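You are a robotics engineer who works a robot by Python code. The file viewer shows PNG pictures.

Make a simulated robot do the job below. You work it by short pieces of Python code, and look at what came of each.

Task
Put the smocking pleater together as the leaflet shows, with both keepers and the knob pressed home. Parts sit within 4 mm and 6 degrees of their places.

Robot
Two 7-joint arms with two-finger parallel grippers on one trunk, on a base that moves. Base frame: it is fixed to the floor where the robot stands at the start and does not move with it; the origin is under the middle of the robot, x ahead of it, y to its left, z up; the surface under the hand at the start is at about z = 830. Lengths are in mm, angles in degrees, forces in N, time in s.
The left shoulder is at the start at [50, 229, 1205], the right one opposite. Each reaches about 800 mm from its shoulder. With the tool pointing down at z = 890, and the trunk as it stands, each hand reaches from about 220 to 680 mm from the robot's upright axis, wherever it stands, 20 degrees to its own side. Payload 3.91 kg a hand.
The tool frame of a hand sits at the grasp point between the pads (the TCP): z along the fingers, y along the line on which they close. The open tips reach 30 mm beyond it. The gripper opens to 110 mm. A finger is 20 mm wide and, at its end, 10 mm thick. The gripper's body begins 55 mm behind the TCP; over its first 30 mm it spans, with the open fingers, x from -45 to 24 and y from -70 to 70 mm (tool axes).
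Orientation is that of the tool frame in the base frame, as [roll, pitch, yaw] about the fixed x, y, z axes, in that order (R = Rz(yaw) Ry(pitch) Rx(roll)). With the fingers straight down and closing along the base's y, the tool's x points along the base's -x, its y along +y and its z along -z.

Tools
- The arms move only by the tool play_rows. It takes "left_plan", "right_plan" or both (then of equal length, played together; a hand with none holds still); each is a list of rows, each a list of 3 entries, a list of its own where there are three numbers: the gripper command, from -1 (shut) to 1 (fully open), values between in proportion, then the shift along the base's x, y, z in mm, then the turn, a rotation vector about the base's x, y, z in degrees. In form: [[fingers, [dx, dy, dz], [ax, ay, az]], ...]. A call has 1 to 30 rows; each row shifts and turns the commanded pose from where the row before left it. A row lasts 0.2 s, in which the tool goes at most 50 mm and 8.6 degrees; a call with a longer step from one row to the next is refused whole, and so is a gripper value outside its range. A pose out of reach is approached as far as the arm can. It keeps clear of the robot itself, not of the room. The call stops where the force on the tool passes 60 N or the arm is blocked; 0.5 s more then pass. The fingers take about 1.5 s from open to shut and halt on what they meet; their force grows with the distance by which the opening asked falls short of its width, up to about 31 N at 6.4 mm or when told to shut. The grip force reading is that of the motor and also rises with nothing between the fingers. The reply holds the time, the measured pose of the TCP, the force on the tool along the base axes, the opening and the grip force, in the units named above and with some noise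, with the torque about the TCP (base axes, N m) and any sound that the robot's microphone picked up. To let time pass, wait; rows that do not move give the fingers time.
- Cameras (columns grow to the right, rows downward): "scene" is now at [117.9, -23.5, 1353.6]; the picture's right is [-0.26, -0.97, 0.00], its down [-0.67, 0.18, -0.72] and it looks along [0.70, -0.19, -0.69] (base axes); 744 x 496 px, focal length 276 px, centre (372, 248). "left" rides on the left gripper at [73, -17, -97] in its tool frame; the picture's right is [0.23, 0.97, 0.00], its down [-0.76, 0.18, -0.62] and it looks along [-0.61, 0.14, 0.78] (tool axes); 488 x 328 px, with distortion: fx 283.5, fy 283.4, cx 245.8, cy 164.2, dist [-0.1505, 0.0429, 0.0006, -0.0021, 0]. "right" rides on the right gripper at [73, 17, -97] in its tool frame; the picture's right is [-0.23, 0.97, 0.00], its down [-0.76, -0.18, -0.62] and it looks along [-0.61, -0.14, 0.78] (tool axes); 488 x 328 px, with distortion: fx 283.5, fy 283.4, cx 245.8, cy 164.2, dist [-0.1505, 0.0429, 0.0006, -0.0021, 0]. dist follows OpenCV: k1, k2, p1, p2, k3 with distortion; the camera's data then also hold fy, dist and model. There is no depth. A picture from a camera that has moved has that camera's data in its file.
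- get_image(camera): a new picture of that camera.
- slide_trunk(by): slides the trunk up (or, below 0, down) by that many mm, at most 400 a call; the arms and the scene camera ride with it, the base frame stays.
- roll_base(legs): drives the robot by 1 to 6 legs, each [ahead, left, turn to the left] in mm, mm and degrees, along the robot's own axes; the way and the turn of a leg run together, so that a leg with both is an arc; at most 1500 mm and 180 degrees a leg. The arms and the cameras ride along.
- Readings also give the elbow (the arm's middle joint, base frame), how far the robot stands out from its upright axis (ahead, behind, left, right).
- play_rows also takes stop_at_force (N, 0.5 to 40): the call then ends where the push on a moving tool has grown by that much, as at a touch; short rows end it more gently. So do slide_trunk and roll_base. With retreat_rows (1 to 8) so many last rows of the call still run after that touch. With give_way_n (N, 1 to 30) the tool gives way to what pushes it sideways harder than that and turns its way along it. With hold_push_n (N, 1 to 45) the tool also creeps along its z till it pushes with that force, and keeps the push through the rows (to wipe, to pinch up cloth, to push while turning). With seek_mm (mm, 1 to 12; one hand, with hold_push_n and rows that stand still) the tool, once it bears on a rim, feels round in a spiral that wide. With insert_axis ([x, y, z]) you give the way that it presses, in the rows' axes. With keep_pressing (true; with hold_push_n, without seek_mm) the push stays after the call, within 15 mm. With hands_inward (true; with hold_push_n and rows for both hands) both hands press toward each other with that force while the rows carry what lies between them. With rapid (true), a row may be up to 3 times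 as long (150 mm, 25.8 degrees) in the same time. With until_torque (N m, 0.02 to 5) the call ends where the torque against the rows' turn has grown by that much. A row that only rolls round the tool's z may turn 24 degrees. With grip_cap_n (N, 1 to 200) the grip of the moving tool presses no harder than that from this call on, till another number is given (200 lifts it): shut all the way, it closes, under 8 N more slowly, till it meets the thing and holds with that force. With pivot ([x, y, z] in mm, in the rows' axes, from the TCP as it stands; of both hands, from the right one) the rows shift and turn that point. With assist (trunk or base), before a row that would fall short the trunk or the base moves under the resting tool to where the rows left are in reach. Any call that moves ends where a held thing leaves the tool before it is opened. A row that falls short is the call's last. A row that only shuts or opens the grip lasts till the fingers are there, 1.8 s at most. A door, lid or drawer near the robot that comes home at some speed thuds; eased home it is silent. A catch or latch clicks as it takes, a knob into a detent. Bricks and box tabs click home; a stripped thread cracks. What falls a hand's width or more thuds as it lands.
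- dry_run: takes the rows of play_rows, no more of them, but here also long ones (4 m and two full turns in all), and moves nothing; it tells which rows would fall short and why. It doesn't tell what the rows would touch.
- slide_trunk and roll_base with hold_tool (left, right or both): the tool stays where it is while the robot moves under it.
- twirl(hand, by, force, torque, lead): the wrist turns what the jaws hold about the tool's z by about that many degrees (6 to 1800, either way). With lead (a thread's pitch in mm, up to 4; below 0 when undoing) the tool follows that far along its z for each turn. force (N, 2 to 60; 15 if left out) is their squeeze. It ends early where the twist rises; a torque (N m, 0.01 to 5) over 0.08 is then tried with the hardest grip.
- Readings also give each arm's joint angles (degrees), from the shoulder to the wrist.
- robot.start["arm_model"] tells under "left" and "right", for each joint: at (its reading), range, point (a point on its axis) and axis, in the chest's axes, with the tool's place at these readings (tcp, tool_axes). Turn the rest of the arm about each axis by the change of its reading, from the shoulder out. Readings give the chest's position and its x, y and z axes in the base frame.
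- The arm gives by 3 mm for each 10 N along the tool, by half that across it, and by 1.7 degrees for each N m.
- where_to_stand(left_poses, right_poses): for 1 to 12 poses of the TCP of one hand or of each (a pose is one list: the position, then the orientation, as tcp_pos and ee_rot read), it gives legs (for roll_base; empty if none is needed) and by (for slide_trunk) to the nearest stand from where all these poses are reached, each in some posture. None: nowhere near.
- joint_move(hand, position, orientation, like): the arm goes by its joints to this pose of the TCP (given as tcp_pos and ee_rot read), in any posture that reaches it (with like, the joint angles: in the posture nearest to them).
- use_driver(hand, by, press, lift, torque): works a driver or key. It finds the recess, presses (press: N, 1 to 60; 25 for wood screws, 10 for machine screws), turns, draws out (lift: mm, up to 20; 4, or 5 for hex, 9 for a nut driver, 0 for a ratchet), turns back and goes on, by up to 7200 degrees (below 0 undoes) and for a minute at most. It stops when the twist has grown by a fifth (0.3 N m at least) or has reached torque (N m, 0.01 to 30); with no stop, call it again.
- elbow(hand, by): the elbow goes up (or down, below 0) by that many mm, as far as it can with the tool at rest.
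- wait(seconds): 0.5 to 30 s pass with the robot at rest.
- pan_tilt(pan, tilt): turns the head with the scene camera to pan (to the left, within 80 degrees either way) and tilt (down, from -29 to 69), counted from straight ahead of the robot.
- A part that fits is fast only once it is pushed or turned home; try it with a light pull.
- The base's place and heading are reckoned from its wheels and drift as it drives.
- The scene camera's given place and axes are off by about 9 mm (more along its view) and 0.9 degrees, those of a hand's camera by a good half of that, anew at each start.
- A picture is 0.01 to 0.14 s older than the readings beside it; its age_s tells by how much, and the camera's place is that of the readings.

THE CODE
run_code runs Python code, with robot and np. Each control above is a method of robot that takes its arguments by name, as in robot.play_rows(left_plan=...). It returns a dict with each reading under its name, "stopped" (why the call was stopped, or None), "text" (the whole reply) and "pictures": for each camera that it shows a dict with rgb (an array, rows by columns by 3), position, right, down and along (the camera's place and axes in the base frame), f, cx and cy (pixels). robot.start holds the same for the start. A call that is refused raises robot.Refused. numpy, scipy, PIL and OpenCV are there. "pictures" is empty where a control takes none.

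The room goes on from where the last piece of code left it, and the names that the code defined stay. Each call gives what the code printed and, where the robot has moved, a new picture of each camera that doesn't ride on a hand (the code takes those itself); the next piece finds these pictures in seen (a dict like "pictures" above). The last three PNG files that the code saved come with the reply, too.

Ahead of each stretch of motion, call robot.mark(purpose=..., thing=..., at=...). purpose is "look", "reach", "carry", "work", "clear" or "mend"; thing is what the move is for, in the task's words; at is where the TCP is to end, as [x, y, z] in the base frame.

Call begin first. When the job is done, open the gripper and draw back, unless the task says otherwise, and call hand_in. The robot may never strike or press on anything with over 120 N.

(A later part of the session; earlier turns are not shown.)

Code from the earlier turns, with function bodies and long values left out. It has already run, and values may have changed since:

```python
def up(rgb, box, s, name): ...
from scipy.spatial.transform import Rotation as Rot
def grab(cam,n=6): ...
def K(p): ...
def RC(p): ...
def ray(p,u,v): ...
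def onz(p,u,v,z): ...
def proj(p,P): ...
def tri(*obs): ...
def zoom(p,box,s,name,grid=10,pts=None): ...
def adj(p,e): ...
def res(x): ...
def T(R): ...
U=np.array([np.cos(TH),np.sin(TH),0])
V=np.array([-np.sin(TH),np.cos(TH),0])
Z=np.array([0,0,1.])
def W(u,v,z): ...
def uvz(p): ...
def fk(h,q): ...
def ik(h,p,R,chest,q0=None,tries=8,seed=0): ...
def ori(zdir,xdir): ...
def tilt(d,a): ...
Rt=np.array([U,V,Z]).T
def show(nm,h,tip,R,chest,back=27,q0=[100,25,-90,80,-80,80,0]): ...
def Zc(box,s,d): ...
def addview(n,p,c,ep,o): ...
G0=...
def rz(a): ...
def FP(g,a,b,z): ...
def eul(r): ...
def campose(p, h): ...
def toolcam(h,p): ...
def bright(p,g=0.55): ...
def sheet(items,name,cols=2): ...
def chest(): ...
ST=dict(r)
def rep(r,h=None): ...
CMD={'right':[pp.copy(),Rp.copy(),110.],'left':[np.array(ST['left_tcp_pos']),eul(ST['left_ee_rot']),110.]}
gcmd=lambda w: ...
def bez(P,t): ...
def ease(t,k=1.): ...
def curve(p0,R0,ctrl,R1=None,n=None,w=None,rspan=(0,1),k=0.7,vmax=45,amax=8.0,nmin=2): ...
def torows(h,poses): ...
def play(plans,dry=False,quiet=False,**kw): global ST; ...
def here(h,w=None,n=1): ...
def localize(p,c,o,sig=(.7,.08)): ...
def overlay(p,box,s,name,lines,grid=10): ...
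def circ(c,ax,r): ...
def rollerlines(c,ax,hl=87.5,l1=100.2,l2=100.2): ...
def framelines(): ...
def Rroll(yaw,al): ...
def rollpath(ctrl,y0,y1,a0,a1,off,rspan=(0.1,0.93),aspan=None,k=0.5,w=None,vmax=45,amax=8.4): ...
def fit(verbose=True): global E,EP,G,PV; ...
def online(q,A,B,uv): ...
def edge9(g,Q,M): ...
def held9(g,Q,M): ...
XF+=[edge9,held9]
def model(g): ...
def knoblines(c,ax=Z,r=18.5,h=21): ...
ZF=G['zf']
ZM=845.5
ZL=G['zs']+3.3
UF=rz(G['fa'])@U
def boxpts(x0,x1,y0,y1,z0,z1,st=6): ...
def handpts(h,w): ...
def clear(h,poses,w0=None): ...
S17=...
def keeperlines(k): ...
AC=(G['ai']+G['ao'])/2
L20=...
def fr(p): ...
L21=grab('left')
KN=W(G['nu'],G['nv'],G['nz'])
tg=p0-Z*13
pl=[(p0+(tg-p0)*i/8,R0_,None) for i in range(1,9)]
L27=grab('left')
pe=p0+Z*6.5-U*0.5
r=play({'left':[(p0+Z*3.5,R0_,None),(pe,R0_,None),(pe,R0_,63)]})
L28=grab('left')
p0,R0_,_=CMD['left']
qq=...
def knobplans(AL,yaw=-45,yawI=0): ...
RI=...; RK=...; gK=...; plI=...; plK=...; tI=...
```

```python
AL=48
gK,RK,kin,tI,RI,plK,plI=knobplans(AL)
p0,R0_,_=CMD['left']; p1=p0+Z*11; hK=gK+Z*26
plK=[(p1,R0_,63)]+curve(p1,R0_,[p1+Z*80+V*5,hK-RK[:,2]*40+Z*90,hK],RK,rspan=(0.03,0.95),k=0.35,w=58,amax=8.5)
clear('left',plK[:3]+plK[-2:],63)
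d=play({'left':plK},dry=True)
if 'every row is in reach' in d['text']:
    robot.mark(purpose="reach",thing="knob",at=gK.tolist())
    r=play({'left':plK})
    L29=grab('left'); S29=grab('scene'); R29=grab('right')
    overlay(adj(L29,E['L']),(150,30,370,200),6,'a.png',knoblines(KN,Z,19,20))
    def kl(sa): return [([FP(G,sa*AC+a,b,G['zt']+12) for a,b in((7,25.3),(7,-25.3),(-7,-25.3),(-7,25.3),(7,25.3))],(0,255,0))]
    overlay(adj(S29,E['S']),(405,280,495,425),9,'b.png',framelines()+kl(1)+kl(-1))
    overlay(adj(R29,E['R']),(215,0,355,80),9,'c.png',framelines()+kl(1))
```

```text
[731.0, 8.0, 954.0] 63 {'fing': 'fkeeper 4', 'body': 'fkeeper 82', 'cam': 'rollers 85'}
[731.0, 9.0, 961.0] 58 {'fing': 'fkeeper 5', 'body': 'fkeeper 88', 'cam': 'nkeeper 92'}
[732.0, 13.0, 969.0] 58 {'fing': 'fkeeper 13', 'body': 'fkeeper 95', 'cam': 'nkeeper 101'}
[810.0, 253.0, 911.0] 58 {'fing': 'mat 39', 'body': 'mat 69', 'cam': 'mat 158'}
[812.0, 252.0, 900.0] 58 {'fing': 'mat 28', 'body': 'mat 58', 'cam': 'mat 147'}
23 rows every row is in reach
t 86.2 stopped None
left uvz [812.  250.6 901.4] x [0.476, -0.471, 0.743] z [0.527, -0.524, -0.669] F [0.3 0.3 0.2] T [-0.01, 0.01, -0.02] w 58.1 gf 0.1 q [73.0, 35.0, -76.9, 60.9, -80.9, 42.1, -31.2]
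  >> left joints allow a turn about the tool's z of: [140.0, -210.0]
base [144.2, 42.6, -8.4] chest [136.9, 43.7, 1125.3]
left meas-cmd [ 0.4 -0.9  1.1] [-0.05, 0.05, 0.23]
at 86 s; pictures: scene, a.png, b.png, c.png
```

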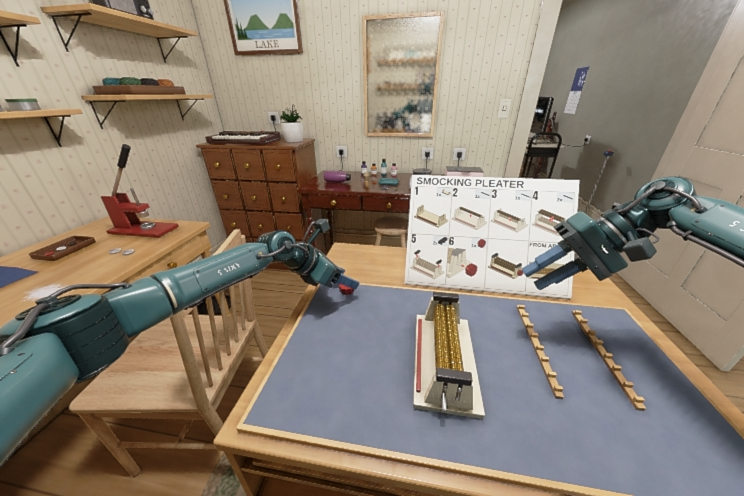

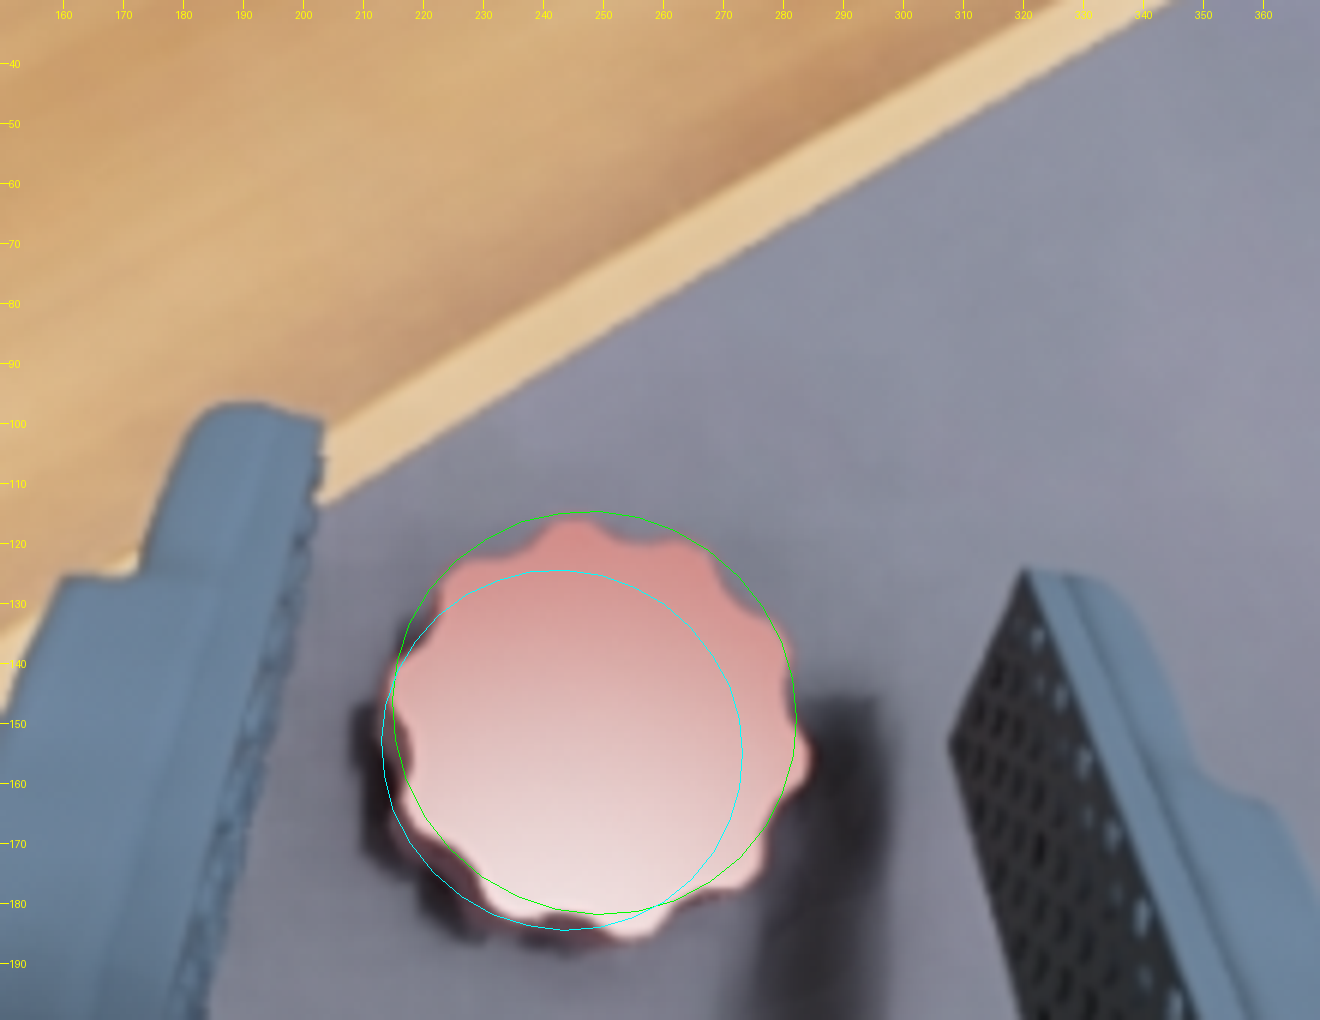

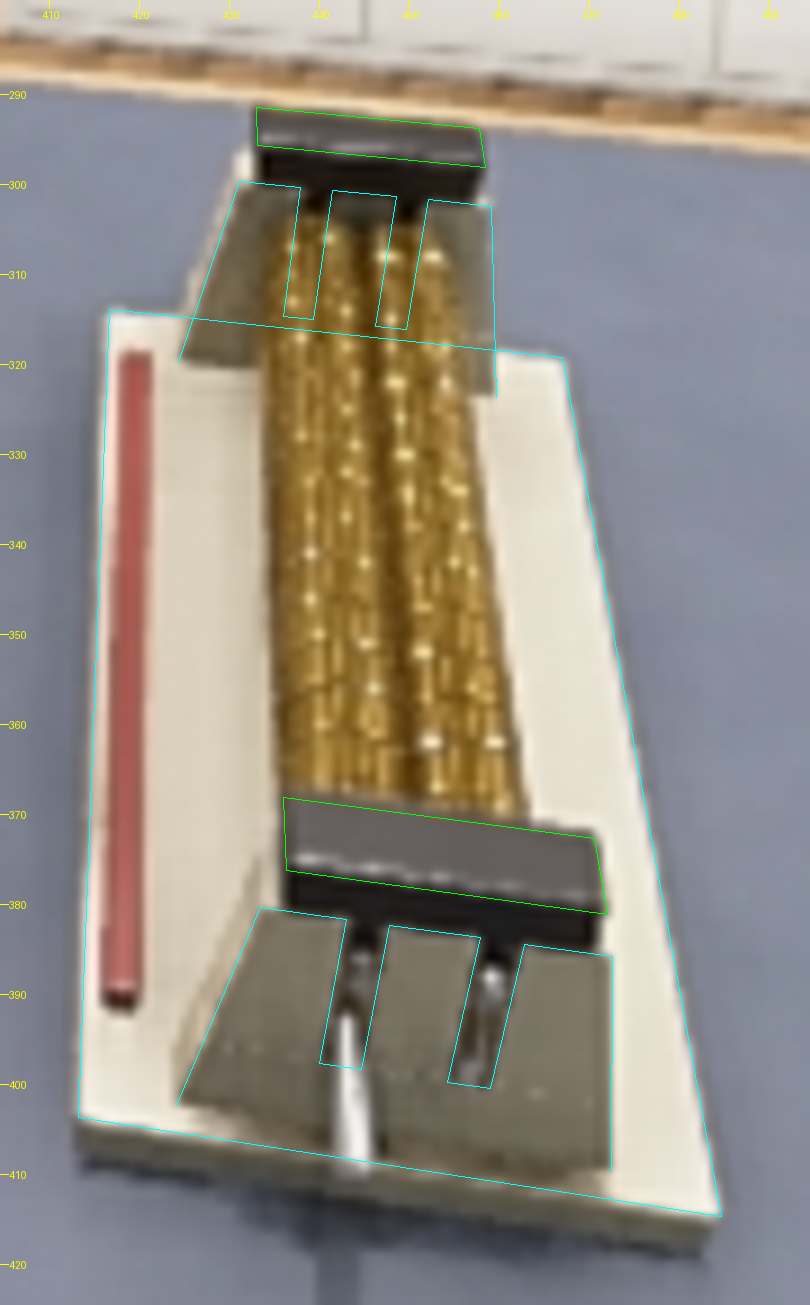

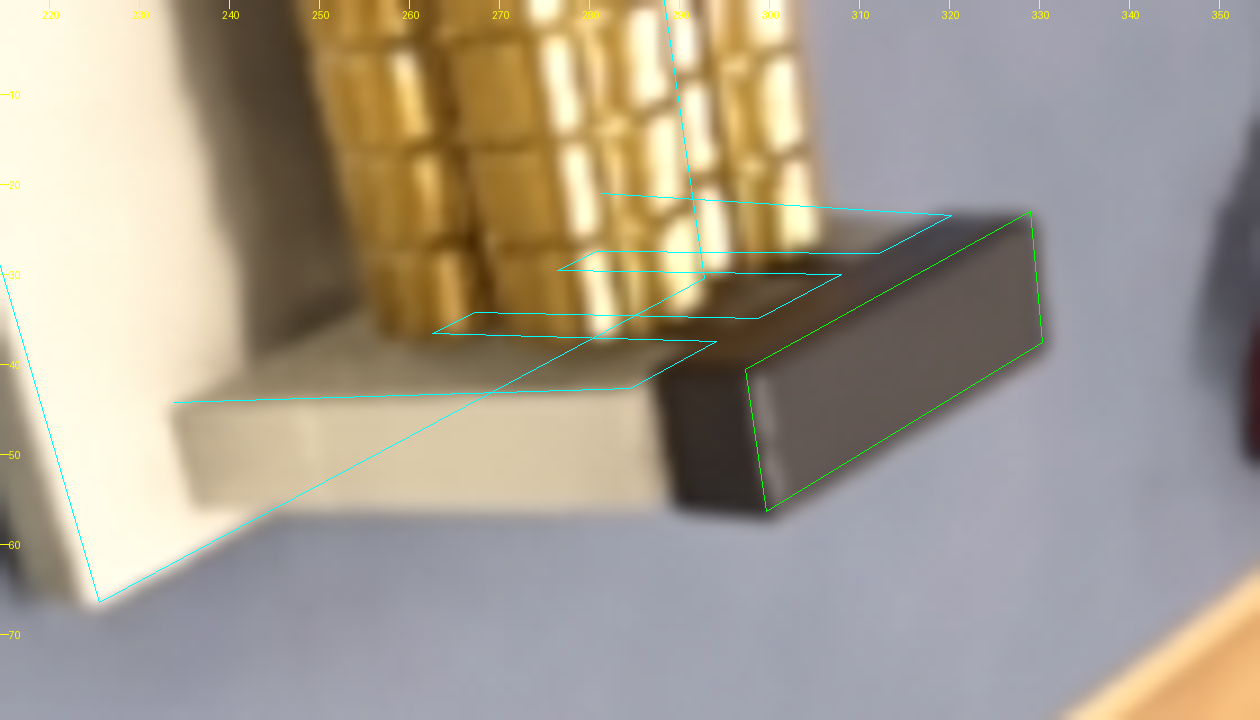

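```python
q=adj(L29,E['L'])
lob=[(572,518),(690,543),(782,633),(811,755),(757,880),(635,937),(510,920),(405,815),(382,685),(465,562)]
X=np.array([uvz(onz(q,150+a/6-.5,30+b/6-.5,G['nz'])) for a,b in lob]); c=X.mean(0)
ang=np.degrees(np.arctan2(X[:,1]-c[1],X[:,0]-c[0])); ph=np.degrees(np.angle(np.exp(1j*np.radians(ang*10)).mean()))/10
print('centre',c,'radii',np.linalg.norm(X-c,axis=1),'lobe phase',ph, 'flats at',[(ph+18+36*k) for k in range(-1,3)])
print('model',uvz(KN),'tcp',uvz(np.array(ST['left_tcp_pos'])),'cmd',uvz(CMD['left'][0]))
```

```text
centre [820.9 241.5 865.7] radii [19.7 19.6 19.6 20.  20.4 20.  20.2 20.2 20.6 19.6] lobe phase 9.341865920071685 flats at [np.float64(-8.658134079928317), np.float64(27.341865920071683), np.float64(63.34186592007168), np.float64(99.34186592007168)]
model [822.1 241.1 865.7] tcp [812.  250.6 901.4] cmd [811.7 251.5 900.3]
at 86 s; pictures: none, as the robot has not moved
```

```python
dK=rz(-26.7)@U; RK=ori(tilt(dK,AL),dK)
KN=W(820.7,242.2,G['nz'])
gK=W(820.7,242.2,ZM+2.3)-RK@np.array([-9.5,0,ZF])
p0,R0_,_=CMD['left']
pl=[]
for i in range(1,7):
    f=min(1,i/4); Rr=rz(18.3*f); pc=KN+Rr@(p0-KN); 
    pe=KN+rz(18.3)@(p0-KN)
    pl.append((pc+(gK-pe)*i/6,Rr@R0_,54))
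print(np.abs(pl[-1][1]-RK).max(),uvz(pl[-1][0]),uvz(gK))
d=play({'left':pl},dry=True)
r=play({'left':pl},stop_at_force=4)
L30=grab('left')
overlay(adj(L30,E['L']),(150,30,370,200),6,'a.png',knoblines(KN,Z,20,20))
```

```text
5.551115123125783e-16 [807.5 248.8 873.9] [807.5 248.8 873.9]
6 rows every row is in reach
t 87.8 stopped None
left uvz [807.1 248.  873.8] x [0.596, -0.302, 0.744] z [0.665, -0.334, -0.668] F [-0.   0.7  0.1] T [-0.03, 0.02, -0.01] w 53.8 gf 0.1 q [75.9, 36.8, -89.6, 71.2, -109.9, 31.5, 15.4]
  >> left joints allow a turn about the tool's z of: [200.0, -200.0]
base [144.2, 42.6, -8.4] chest [137.8, 43.5, 1124.5]
left meas-cmd [-0.4 -0.8 -0.1] [0.07, -0.15, -0.05]
at 88 s; pictures: scene, a.png
```

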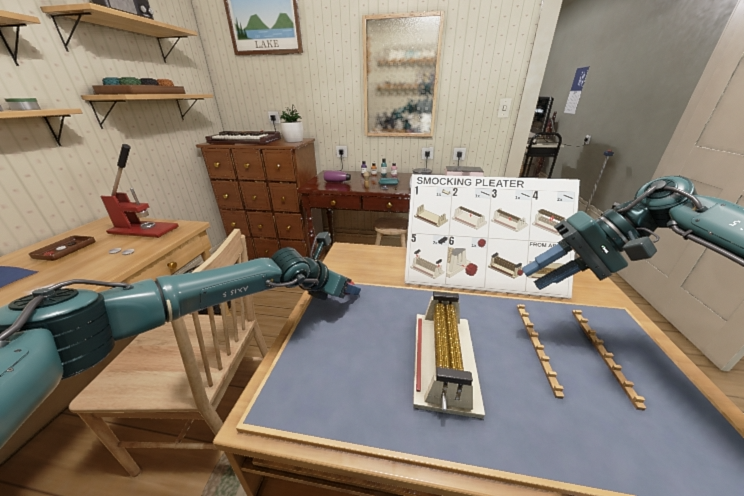

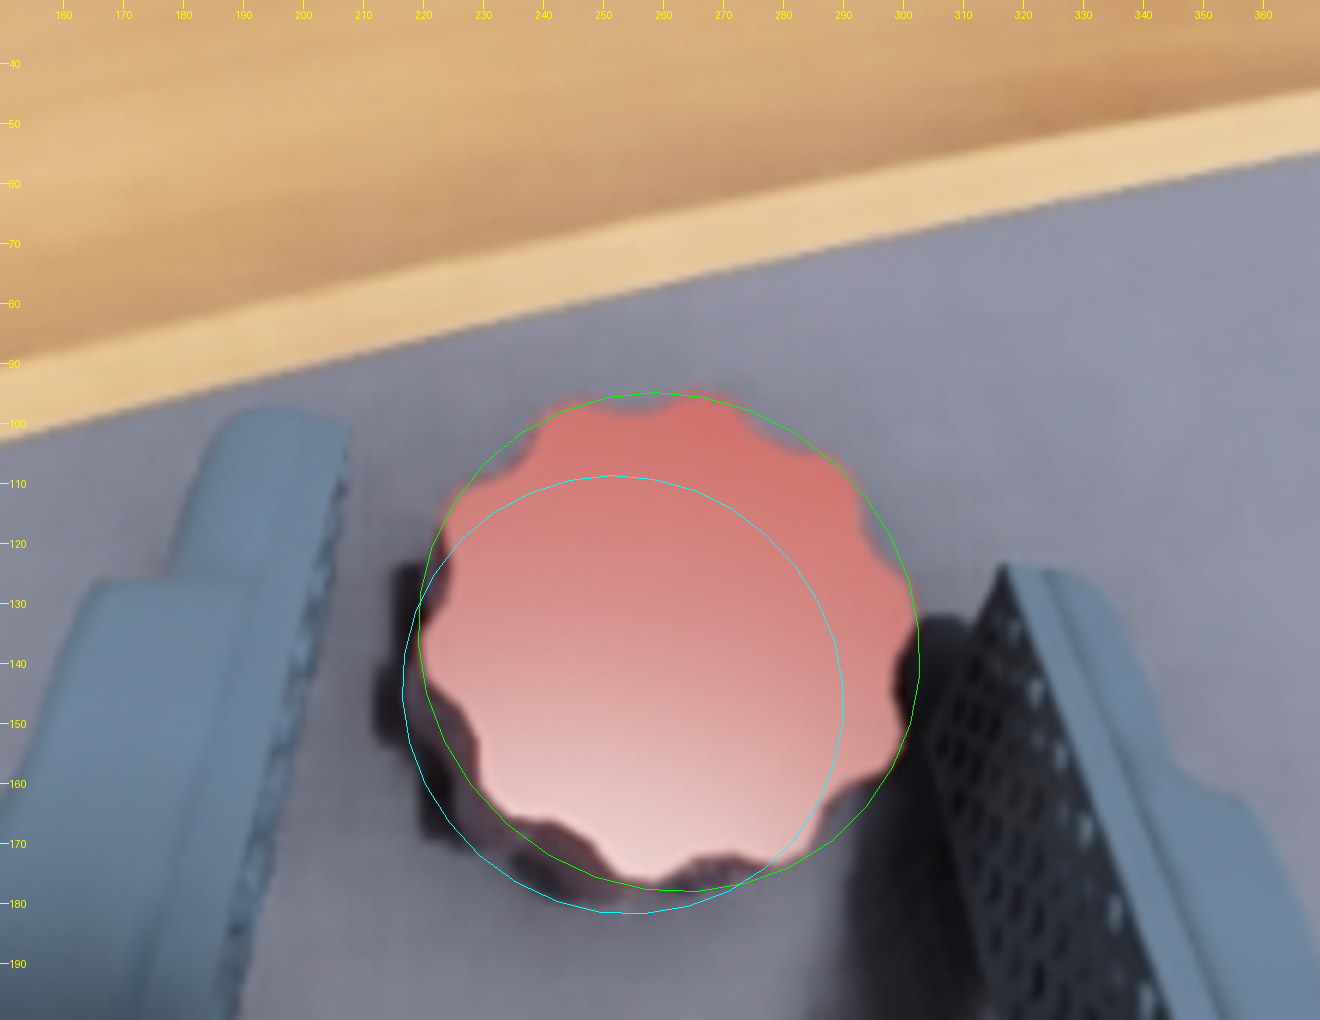

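```python
r=play({'left':here('left',28)})
L31=grab('left')
zoom(L31,(190,75,330,195),9,'a.png')
kin=RK.T@(KN-gK); print('kin',kin)
RI=ori(tilt(UF,90-AL),-UF); tI=FP(G,-120.3-7-20,10,ZL)-RI@kin
plI=curve(gK,RK,[gK+Z*120,W(600,260,1000),tI+Z*70+V*70-U*10,tI],RI,rspan=(0.04,0.94),k=0.3,w=28,amax=8.5)
clear('left',plI[:3]+plI[-8:])
print([fr(p+R@kin).round().tolist() for p,R,w in plI[-8:]])
d=play({'left':plI+[(tI+UF*27,RI,28)]},dry=True)
```

```text
t 88.6 stopped None
left uvz [807.  247.9 873.7] x [0.596, -0.302, 0.744] z [0.665, -0.335, -0.668] F [0.1 0.2 0.1] T [0.02, 0.0, 0.0] w 37.4 gf 30.0 q [75.9, 36.8, -89.6, 71.2, -109.9, 31.5, 15.4]
  >> left joints allow a turn about the tool's z of: [200.0, -200.0]
base [144.2, 42.6, -8.4] chest [137.8, 43.5, 1124.5]
left meas-cmd [-0.5 -0.9 -0.2] [0.01, -0.12, -0.13]
kin [ 3.8 -0.  16.5]
[806.0, 249.0, 887.0] 28 {'fing': 'mat 15', 'body': 'mat 45', 'cam': 'mat 134'}
[803.0, 249.0, 901.0] 28 {'fing': 'mat 28', 'body': 'mat 56', 'cam': 'mat 147'}
[797.0, 249.0, 914.0] 28 {'fing': 'mat 39', 'body': 'mat 65', 'cam': 'mat 160'}
[526.0, 112.0, 950.0] 28 {'fing': 'ncheek 46', 'body': 'nkeeper 91', 'cam': 'nkeeper 117'}
[514.0, 95.0, 943.0] 28 {'fing': 'ncheek 30', 'body': 'nkeeper 89', 'cam': 'nkeeper 121'}
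[505.0, 78.0, 935.0] 28 {'fing': 'ncheek 21', 'body': 'nkeeper 88', 'cam': 'nkeeper 128'}
[498.0, 63.0, 927.0] 28 {'fing': 'ncheek 18', 'body': 'nkeeper 85', 'cam': 'mat 128'}
[493.0, 49.0, 918.0] 28 {'fing': 'ncheek 24', 'body': 'nkeeper 82', 'cam': 'mat 123'}
[490.0, 37.0, 909.0] 28 {'fing': 'ncheek 29', 'body': 'nkeeper 78', 'cam': 'mat 118'}
[490.0, 27.0, 901.0] 28 {'fing': 'mat 28', 'body': 'nkeeper 74', 'cam': 'mat 112'}
[490.0, 18.0, 893.0] 28 {'fing': 'mat 20', 'body': 'nkeeper 69', 'cam': 'mat 106'}
[[-112.0, 101.0, 935.0], [-124.0, 85.0, 928.0], [-133.0, 69.0, 920.0], [-140.0, 54.0, 912.0], [-144.0, 41.0, 903.0], [-147.0, 29.0, 895.0], [-148.0, 19.0, 886.0], [-147.0, 10.0, 878.0]]
26 rows every row is in reach
at 89 s; pictures: scene, a.png
```

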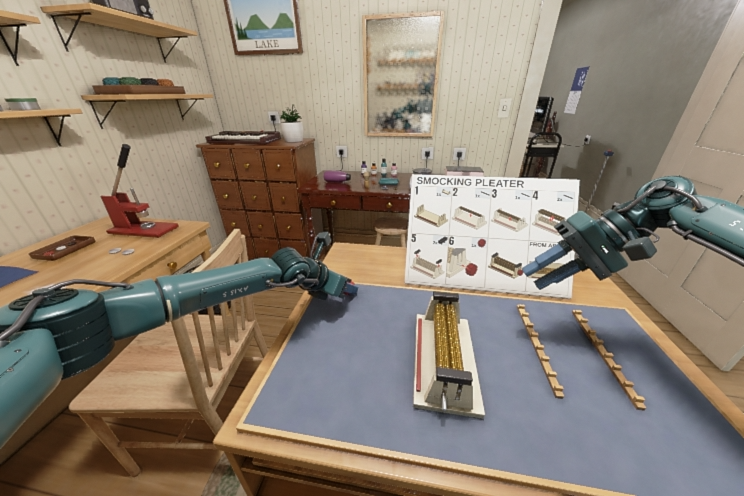

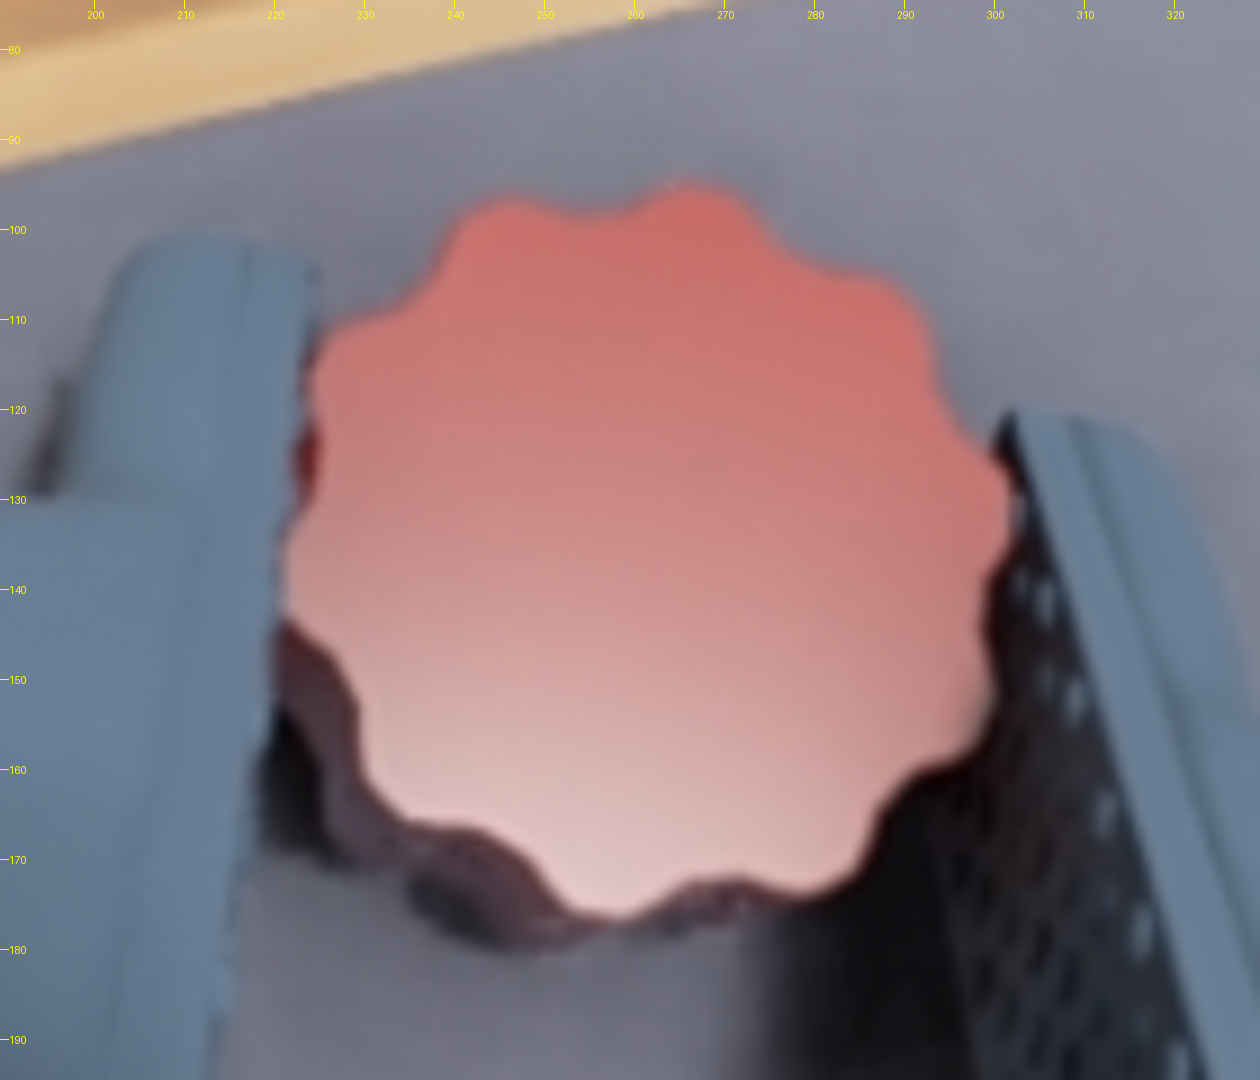

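```python
robot.mark(purpose="carry",thing="knob",at=tI.tolist())
r=play({'left':plI})
L32=grab('left'); S32=grab('scene'); R32=grab('right')
SH=FP(G,-120.3,10,ZL)
ln=framelines()+knoblines(FP(G,-147.3,10,ZL),-UF,20,20)+[(circ(SH,UF,3),(255,0,255))]
overlay(adj(L32,E['L']),(130,50,380,240),5,'a.png',ln)
overlay(adj(S32,E['S']),(385,340,505,460),9,'b.png',ln)
zoom(L32,(190,75,330,195),9,'c.png')
```

```text
t 94.0 stopped None
left uvz [491.1  15.5 892.4] x [-0.741, 0.001, -0.672] z [0.672, -0.005, -0.741] F [ 0.3 -0.5 -1.2] T [0.0, -0.02, 0.03] w 37.4 gf 30.1 q [101.4, -4.6, -116.0, 119.0, -128.0, 86.7, -48.5]
  >> left joints allow a turn about the tool's z of: [130.0, -260.0]
base [144.2, 42.6, -8.4] chest [137.5, 42.6, 1126.4]
left meas-cmd [ 1.1 -2.4 -0.6] [-0.15, -0.2, -0.04]
at 94 s; pictures: scene, a.png, b.png, c.png
```

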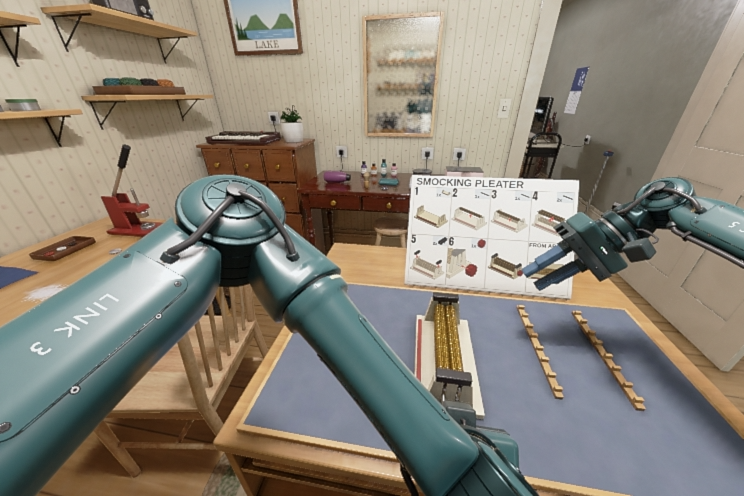

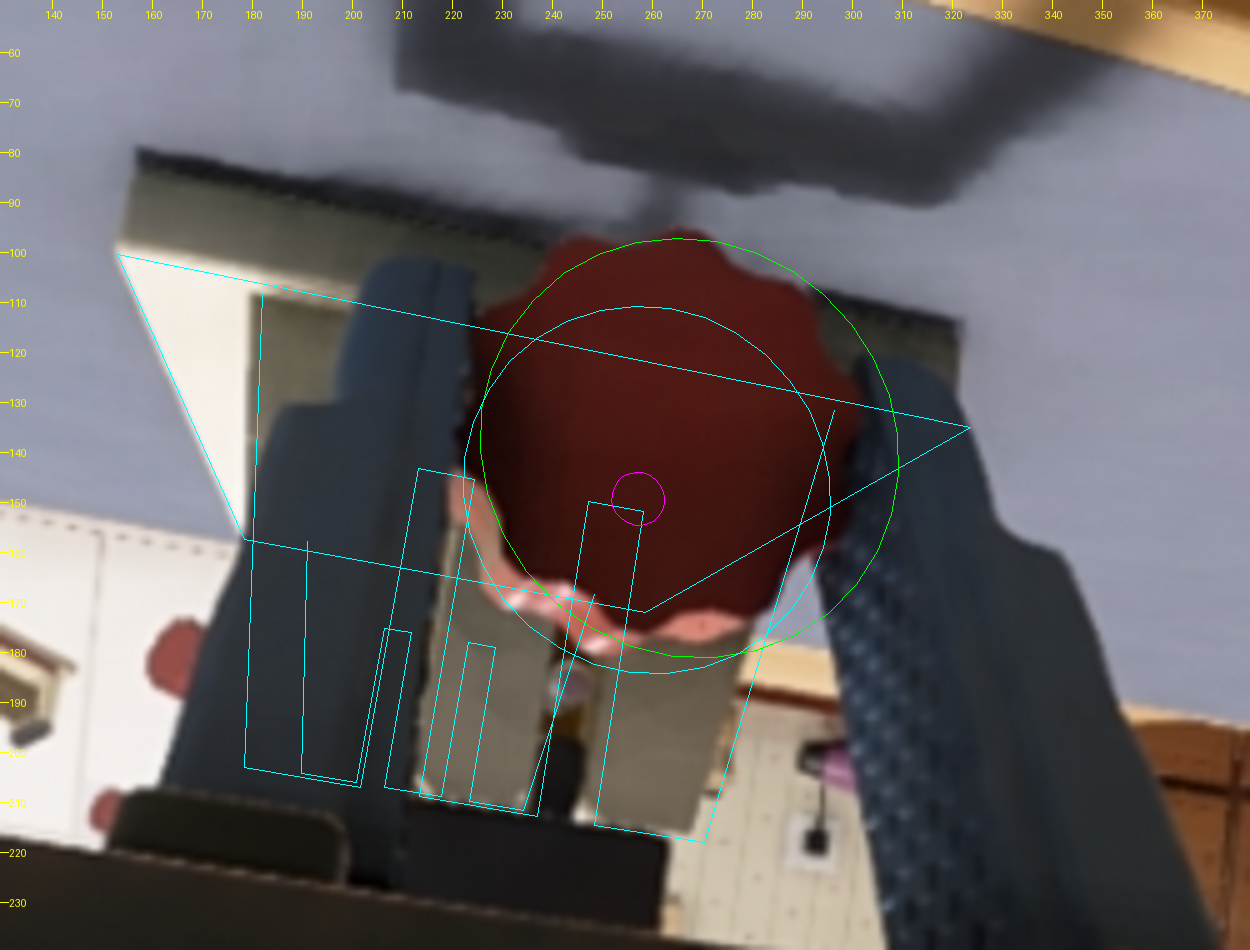

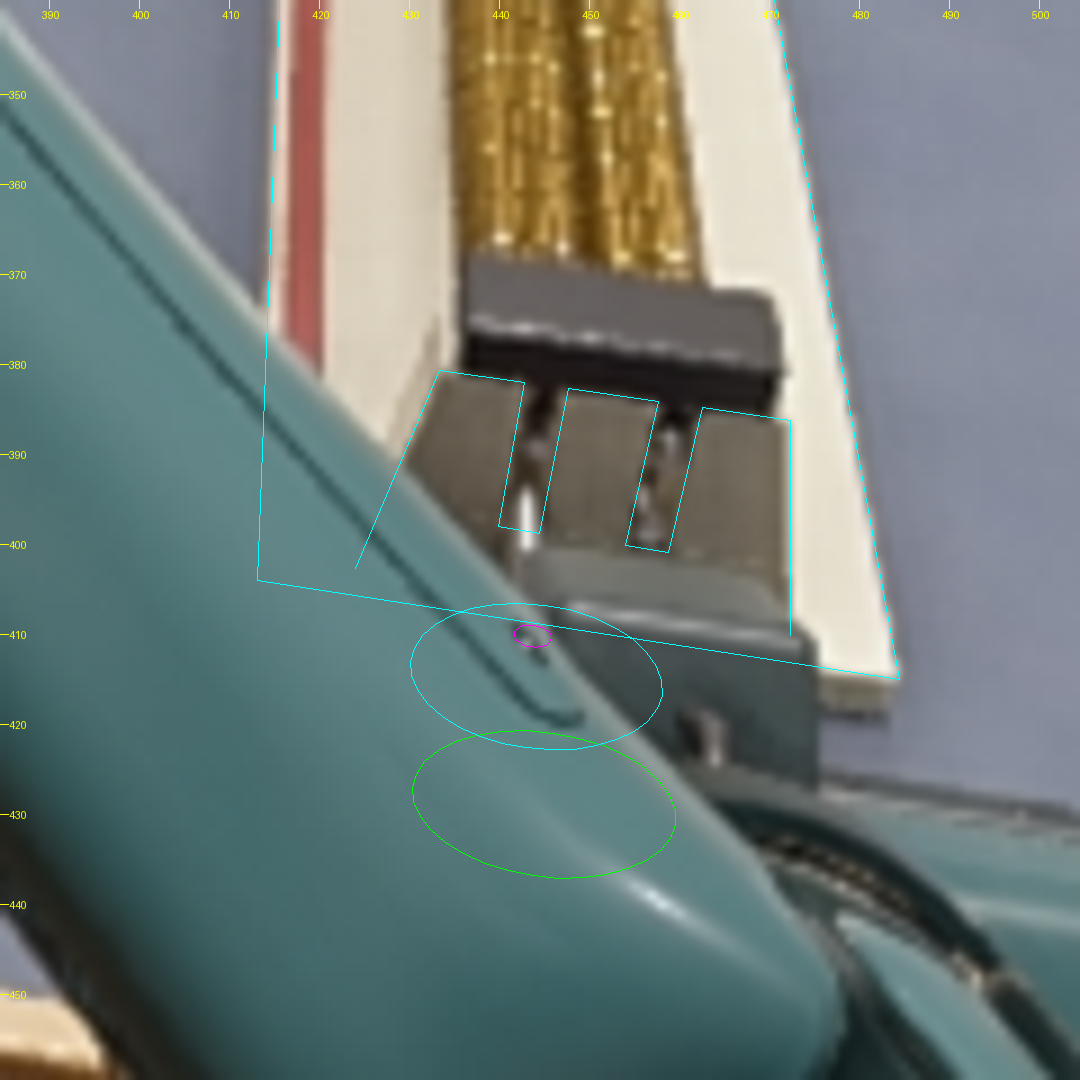

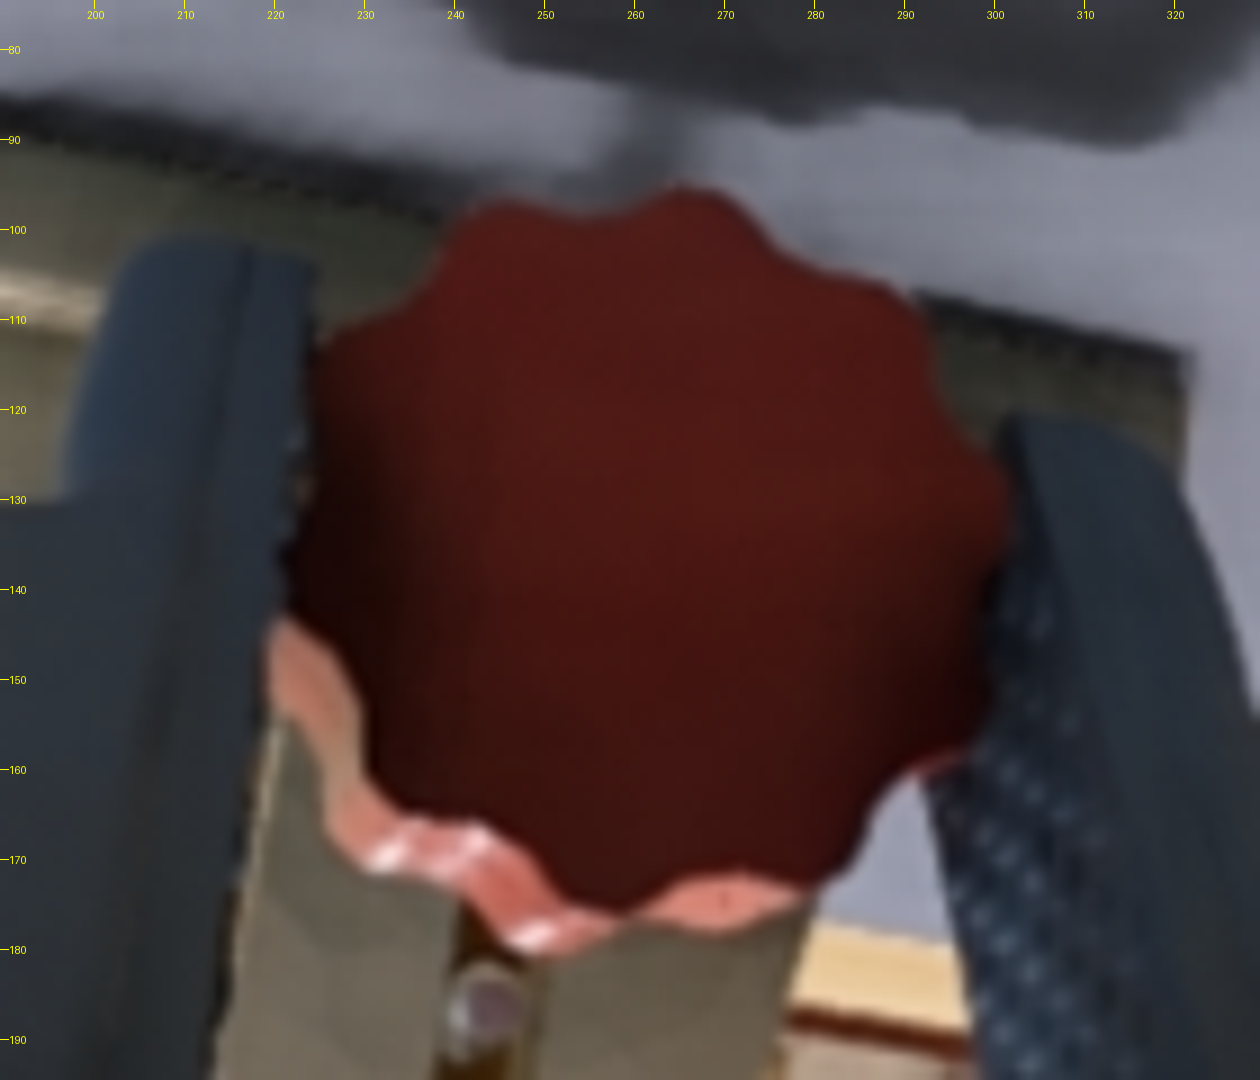

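```python
L32=grab('left',12)
sheet([(bright(L32,.6),(145,72,200,122),11),(bright(L32,.6),(290,95,345,145),11),(bright(L32,.6),(205,172,260,222),11),(bright(L32,.6),(240,172,295,222),11)],'a.png')
sheet([(bright(L21,.8),(262,50,302,105),12),(bright(L20,.8),(262,45,302,100),12),(bright(S17,.8),(430,375,465,415),16),(bright(S29,.8),(430,375,465,415),16)],'b.png')
```

```text
at 94 s; pictures: a.png, b.png
```

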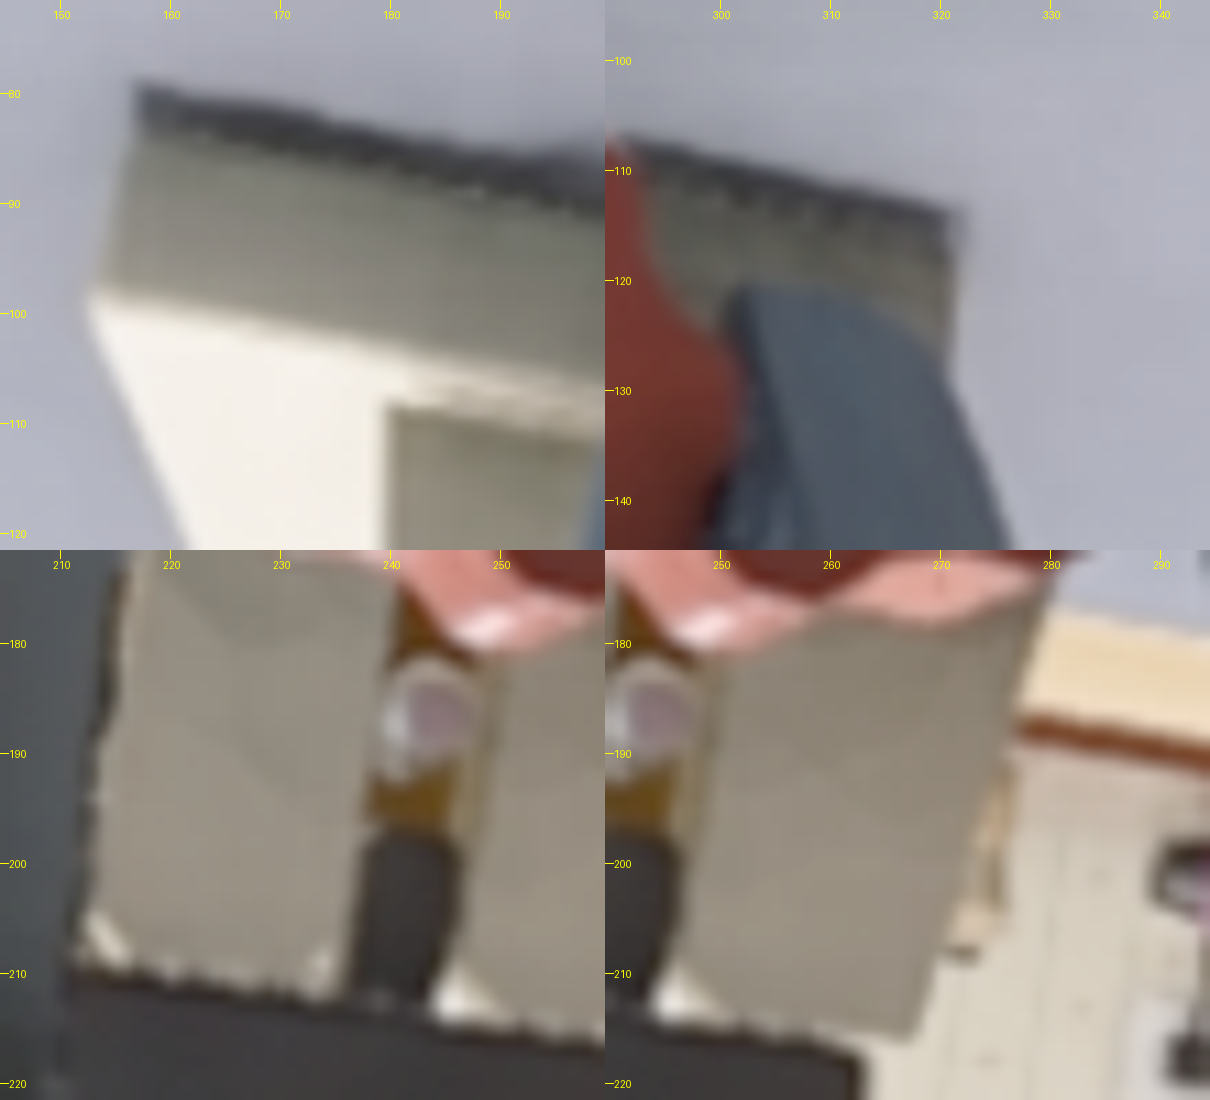

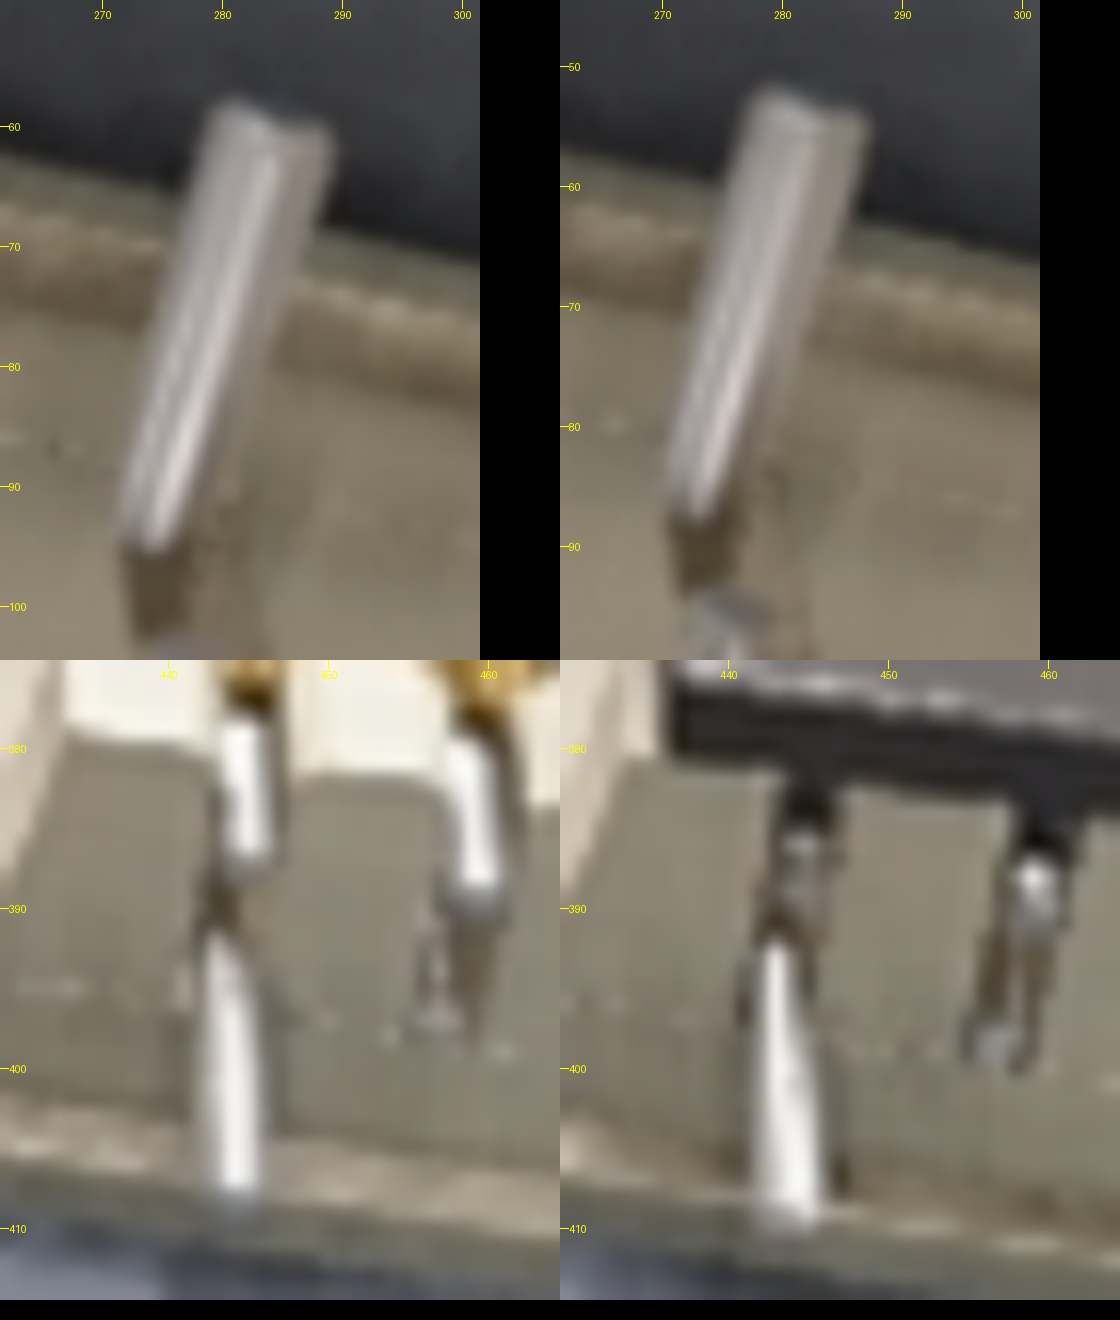

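```python
model1=model
def model(g):
    M=model1(g)
    M['stip']=FP(g,g.get('sa',-120.3),g.get('sb',10),g.get('sz',878.3))
    M['utip']=FP(g,-100.5,g.get('ub',10.8),g.get('sz',878.3)+g.get('pitch',21))
    return M
G0.update(sa=-120.3,sb=10,sz=878.3,ub=10.8,pitch=21)
def pri(g,Q,M): return [(g['sz']-g['zs']-3.2)/.4,(g['pitch']-21)/.7]
XF.append(pri)
addview('L32',L32,'L',1,{'bNR':(152.5,99.0),'NobR':(179.6,108.2),'NotL':(267.7,216.3),'utip':(243.9,186.2),'bNRb':(157,83.8),'bNLb':(321.5,117.7)})
addview('L20',L20,'L',1,{'stip':(282.3,53.1),**Zc((150,30),6,{'bNR':(192,100),'bNL':(1092,297),'NotR':(360,399),'NosRR':(530,268),'NosRL':(590,281)})})
addview('L21',L21,'L',1,{'stip':(284.3,59.1),**Zc((150,30),6,{'bNR':(172,125),'bNL':(1112,337),'NosRR':(524,307),'NosRL':(590,320)})})
addview('S17',S17,'S',1,{'stip':(444.25,408.4),**Zc((405,280),9,{'bNL':(79,1104),'bNR':(724,1203),'NotL':(262,892),'NotR':(615,941),'NobR':(616,1160)})})
fit()
UF=rz(G['fa'])@U; VF=rz(G['fa'])@V; RF=np.array([UF,VF,Z]).T; OFR=FP(G,0,0,0)
lob=[(505,193),(700,180),(900,290),(1012,500),(985,735),(830,890),(610,918),(385,805),(282,575),(320,345)]
def knobc(q,a):
    X=[]
    for x,y in lob:
        o,d=ray(q,190+x/9-.5,75+y/9-.5); o=fr(o); d=RF.T@d; X.append(o+d*(a-o[0])/d[0])
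    X=np.array(X); c=X.mean(0); return c,np.linalg.norm(X-c,axis=1).mean()
q=adj(L32,E['L']+PV['L32'])
q31=adj(L31,E['L']); dcam=q31['position'][2]-G['nz']; print('camera to knob face',dcam)
af=fr(q['position'])[0]+dcam
print('knob',knobc(q,af),knobc(q,af+2),'shaft',G['sa'],G['sb'],G['sz'],'PV',np.round(PV['L32'],2).tolist())
```

```text
cost 164.40277103513952 757
fu 645.8(0.4), fv 7.2(0.2), fa -0.2(0.1), La 104.7(0.2), b0 -54.8(0.2), b1 54.5(0.2), zb 856.9(0.7), ai 88.5(0.2), ao 99.8(0.2), zt 914.8(0.7), bt 28.3(0.1), bb 37.5(0.1), bs 10.8(0.1), ws 3.5(0.1), zs 875.2(0.7), r1u 621.6(0.5), r1v -238.4(0.4), r2u 681.6(0.6), r2v -238.3(0.5), r3u 741.7(0.7), r3v -238.9(0.6), r4u 802.2(0.8), r4v -238.6(0.5), ra -0.5(0.1), rz 861.9(0.7), rl 100.2(0.2), rl2 119.5(0.5), kAu 533.3(0.5), kAv 178.8(0.4), kAa 28.7(0.4), kBu 770.3(0.7), kBv 101.9(0.3), kBa 41.2(0.3), kl 25.2(0.1), kw 6.9(0.1), kz 865.6(0.7), nu 822.8(1.1), nv 241.4(0.6), nz 865.8(1.0), xf 9.5(0.1), yf 55.7(0.2), zf 27.8(0.7), h9y 0.6(0.6), h9z 0.9(0.8), h9x -0.3(0.7), kh 11.9(0.4), zm 845.5(0.7), sa -120.4(0.3), sb 9.8(0.2), sz 878.3(0.8), ub 10.2(0.3), pitch 20.6(0.5)
{'S': [1.37, 1.09, 12.03, -0.32, -0.33, 0.49], 'L': [-6.05, -1.43, 0.25, -0.29, -0.36, 0.11], 'R': [0.61, -3.72, 5.44, -0.08, -0.04, 0.52]} [-0.52, -0.71, -0.06]
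edge9 [-0.3  2.3]
held9 [-0.7  0.4 -0.4 -0.6 -0.3  1.   1.1]
pri [-0.3 -0.6]
L0 [0.01, -0.12, 0.07, 0.0, -0.06, -0.02] {'bNL': [-1.3, 0.6]}
R0 [-0.08, 0.03, 0.29, -0.03, -0.01, -0.02] {'FitR': [1.2, 0.7]}
S3 [0.28, -0.02, 0.08, 0.02, -0.01, 0.05] {'bNLb': [-0.4, -1.1]}
L3 [0.86, 0.36, 0.16, -0.02, 0.05, -0.04] {}
R4 [-0.43, 0.6, 0.34, -0.04, -0.04, -0.0] {}
S4 [-0.06, 0.12, 0.08, -0.04, -0.01, -0.03] {'R4(1, -1)': [-0.0, -0.9]}
R6 [0.15, 0.08, 0.4, 0.01, 0.02, -0.05] {'FitR': [-0.3, 1.1]}
R9 [-0.29, -0.52, -0.33, 0.05, -0.0, -0.03] {'NisLR': [1.1, -0.5]}
R16 [0.15, -1.29, -0.18, 0.05, 0.03, -0.0] {}
L32 [1.03, 0.44, -1.44, -0.0, 0.03, -0.0] {'bNR': [-0.4, 1.0]}
L21 [0.86, -0.11, -0.08, 0.0, 0.05, 0.0] {}
camera to knob face 126.08594517356903
knob (array([-148.2,    8.3,  877.7]), np.float64(20.064088497650705)) (array([-146.2,    8.7,  877.1]), np.float64(20.38234900591006)) shaft -120.44955212616819 9.815817398127555 878.3266718953163 PV [1.03, 0.44, -1.44, -0.0, 0.03, -0.0]
at 94 s; pictures: none, as the robot has not moved
```

```python
p0,R0_,_=CMD['right']; RH=ori(-Z,-UF); hH=FP(G,15,-44.5,G['zb']+ZF+4)
pl=curve(p0,R0_,[hH+Z*110-V*25,hH],RH,rspan=(0,0.7),k=0.6,w=0,n=11)
clear('right',pl[-6:])
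d=play({'right':pl},dry=True)
if 'every row is in reach' in d['text']:
    robot.mark(purpose="reach",thing="pleater frame",at=(hH-Z*4).tolist())
    r=play({'right':pl})
    R33=grab('right'); S33=grab('scene')
    overlay(adj(R33,E['R']),(0,0,488,328),2,'a.png',framelines(),20)
    zoom(S33,(400,270,520,425),7,'b.png')
```

```text
[675.0, -74.0, 966.0] 0 {'fing': 'rollers 54', 'body': 'fkeeper 103', 'cam': 'nkeeper 129'}
[669.0, -61.0, 950.0] 0 {'fing': 'rollers 38', 'body': 'fkeeper 82', 'cam': 'nkeeper 105'}
[664.0, -52.0, 932.0] 0 {'fing': 'rollers 28', 'body': 'fkeeper 65', 'cam': 'nkeeper 86'}
[662.0, -45.0, 915.0] 0 {'fing': 'rollers 15', 'body': 'fkeeper 51', 'cam': 'nkeeper 69'}
[661.0, -40.0, 900.0] 0 {'fing': 'rollers 10', 'body': 'fkeeper 39', 'cam': 'nkeeper 54'}
[661.0, -37.0, 889.0] 0 {'fing': 'base 4', 'body': 'fkeeper 32', 'cam': 'nkeeper 43'}
11 rows every row is in reach
t 96.7 stopped None
right uvz [657.8 -37.6 892.3] x [-1.0, 0.009, 0.002] z [-0.002, 0.0, -1.0] F [0.4 0.9 0.3] T [-0.01, -0.01, -0.01] w 0.0 gf 24.6 q [93.9, 23.1, -104.2, 79.0, -83.9, 78.4, -124.4]
  >> right joints allow a turn about the tool's z of: [300.0, -40.0]
base [144.2, 42.6, -8.4] chest [138.3, 42.7, 1126.2]
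right meas-cmd [-2.9 -0.3  3. ] [0.0, 0.1, -0.33]
at 97 s; pictures: scene, a.png, b.png
```

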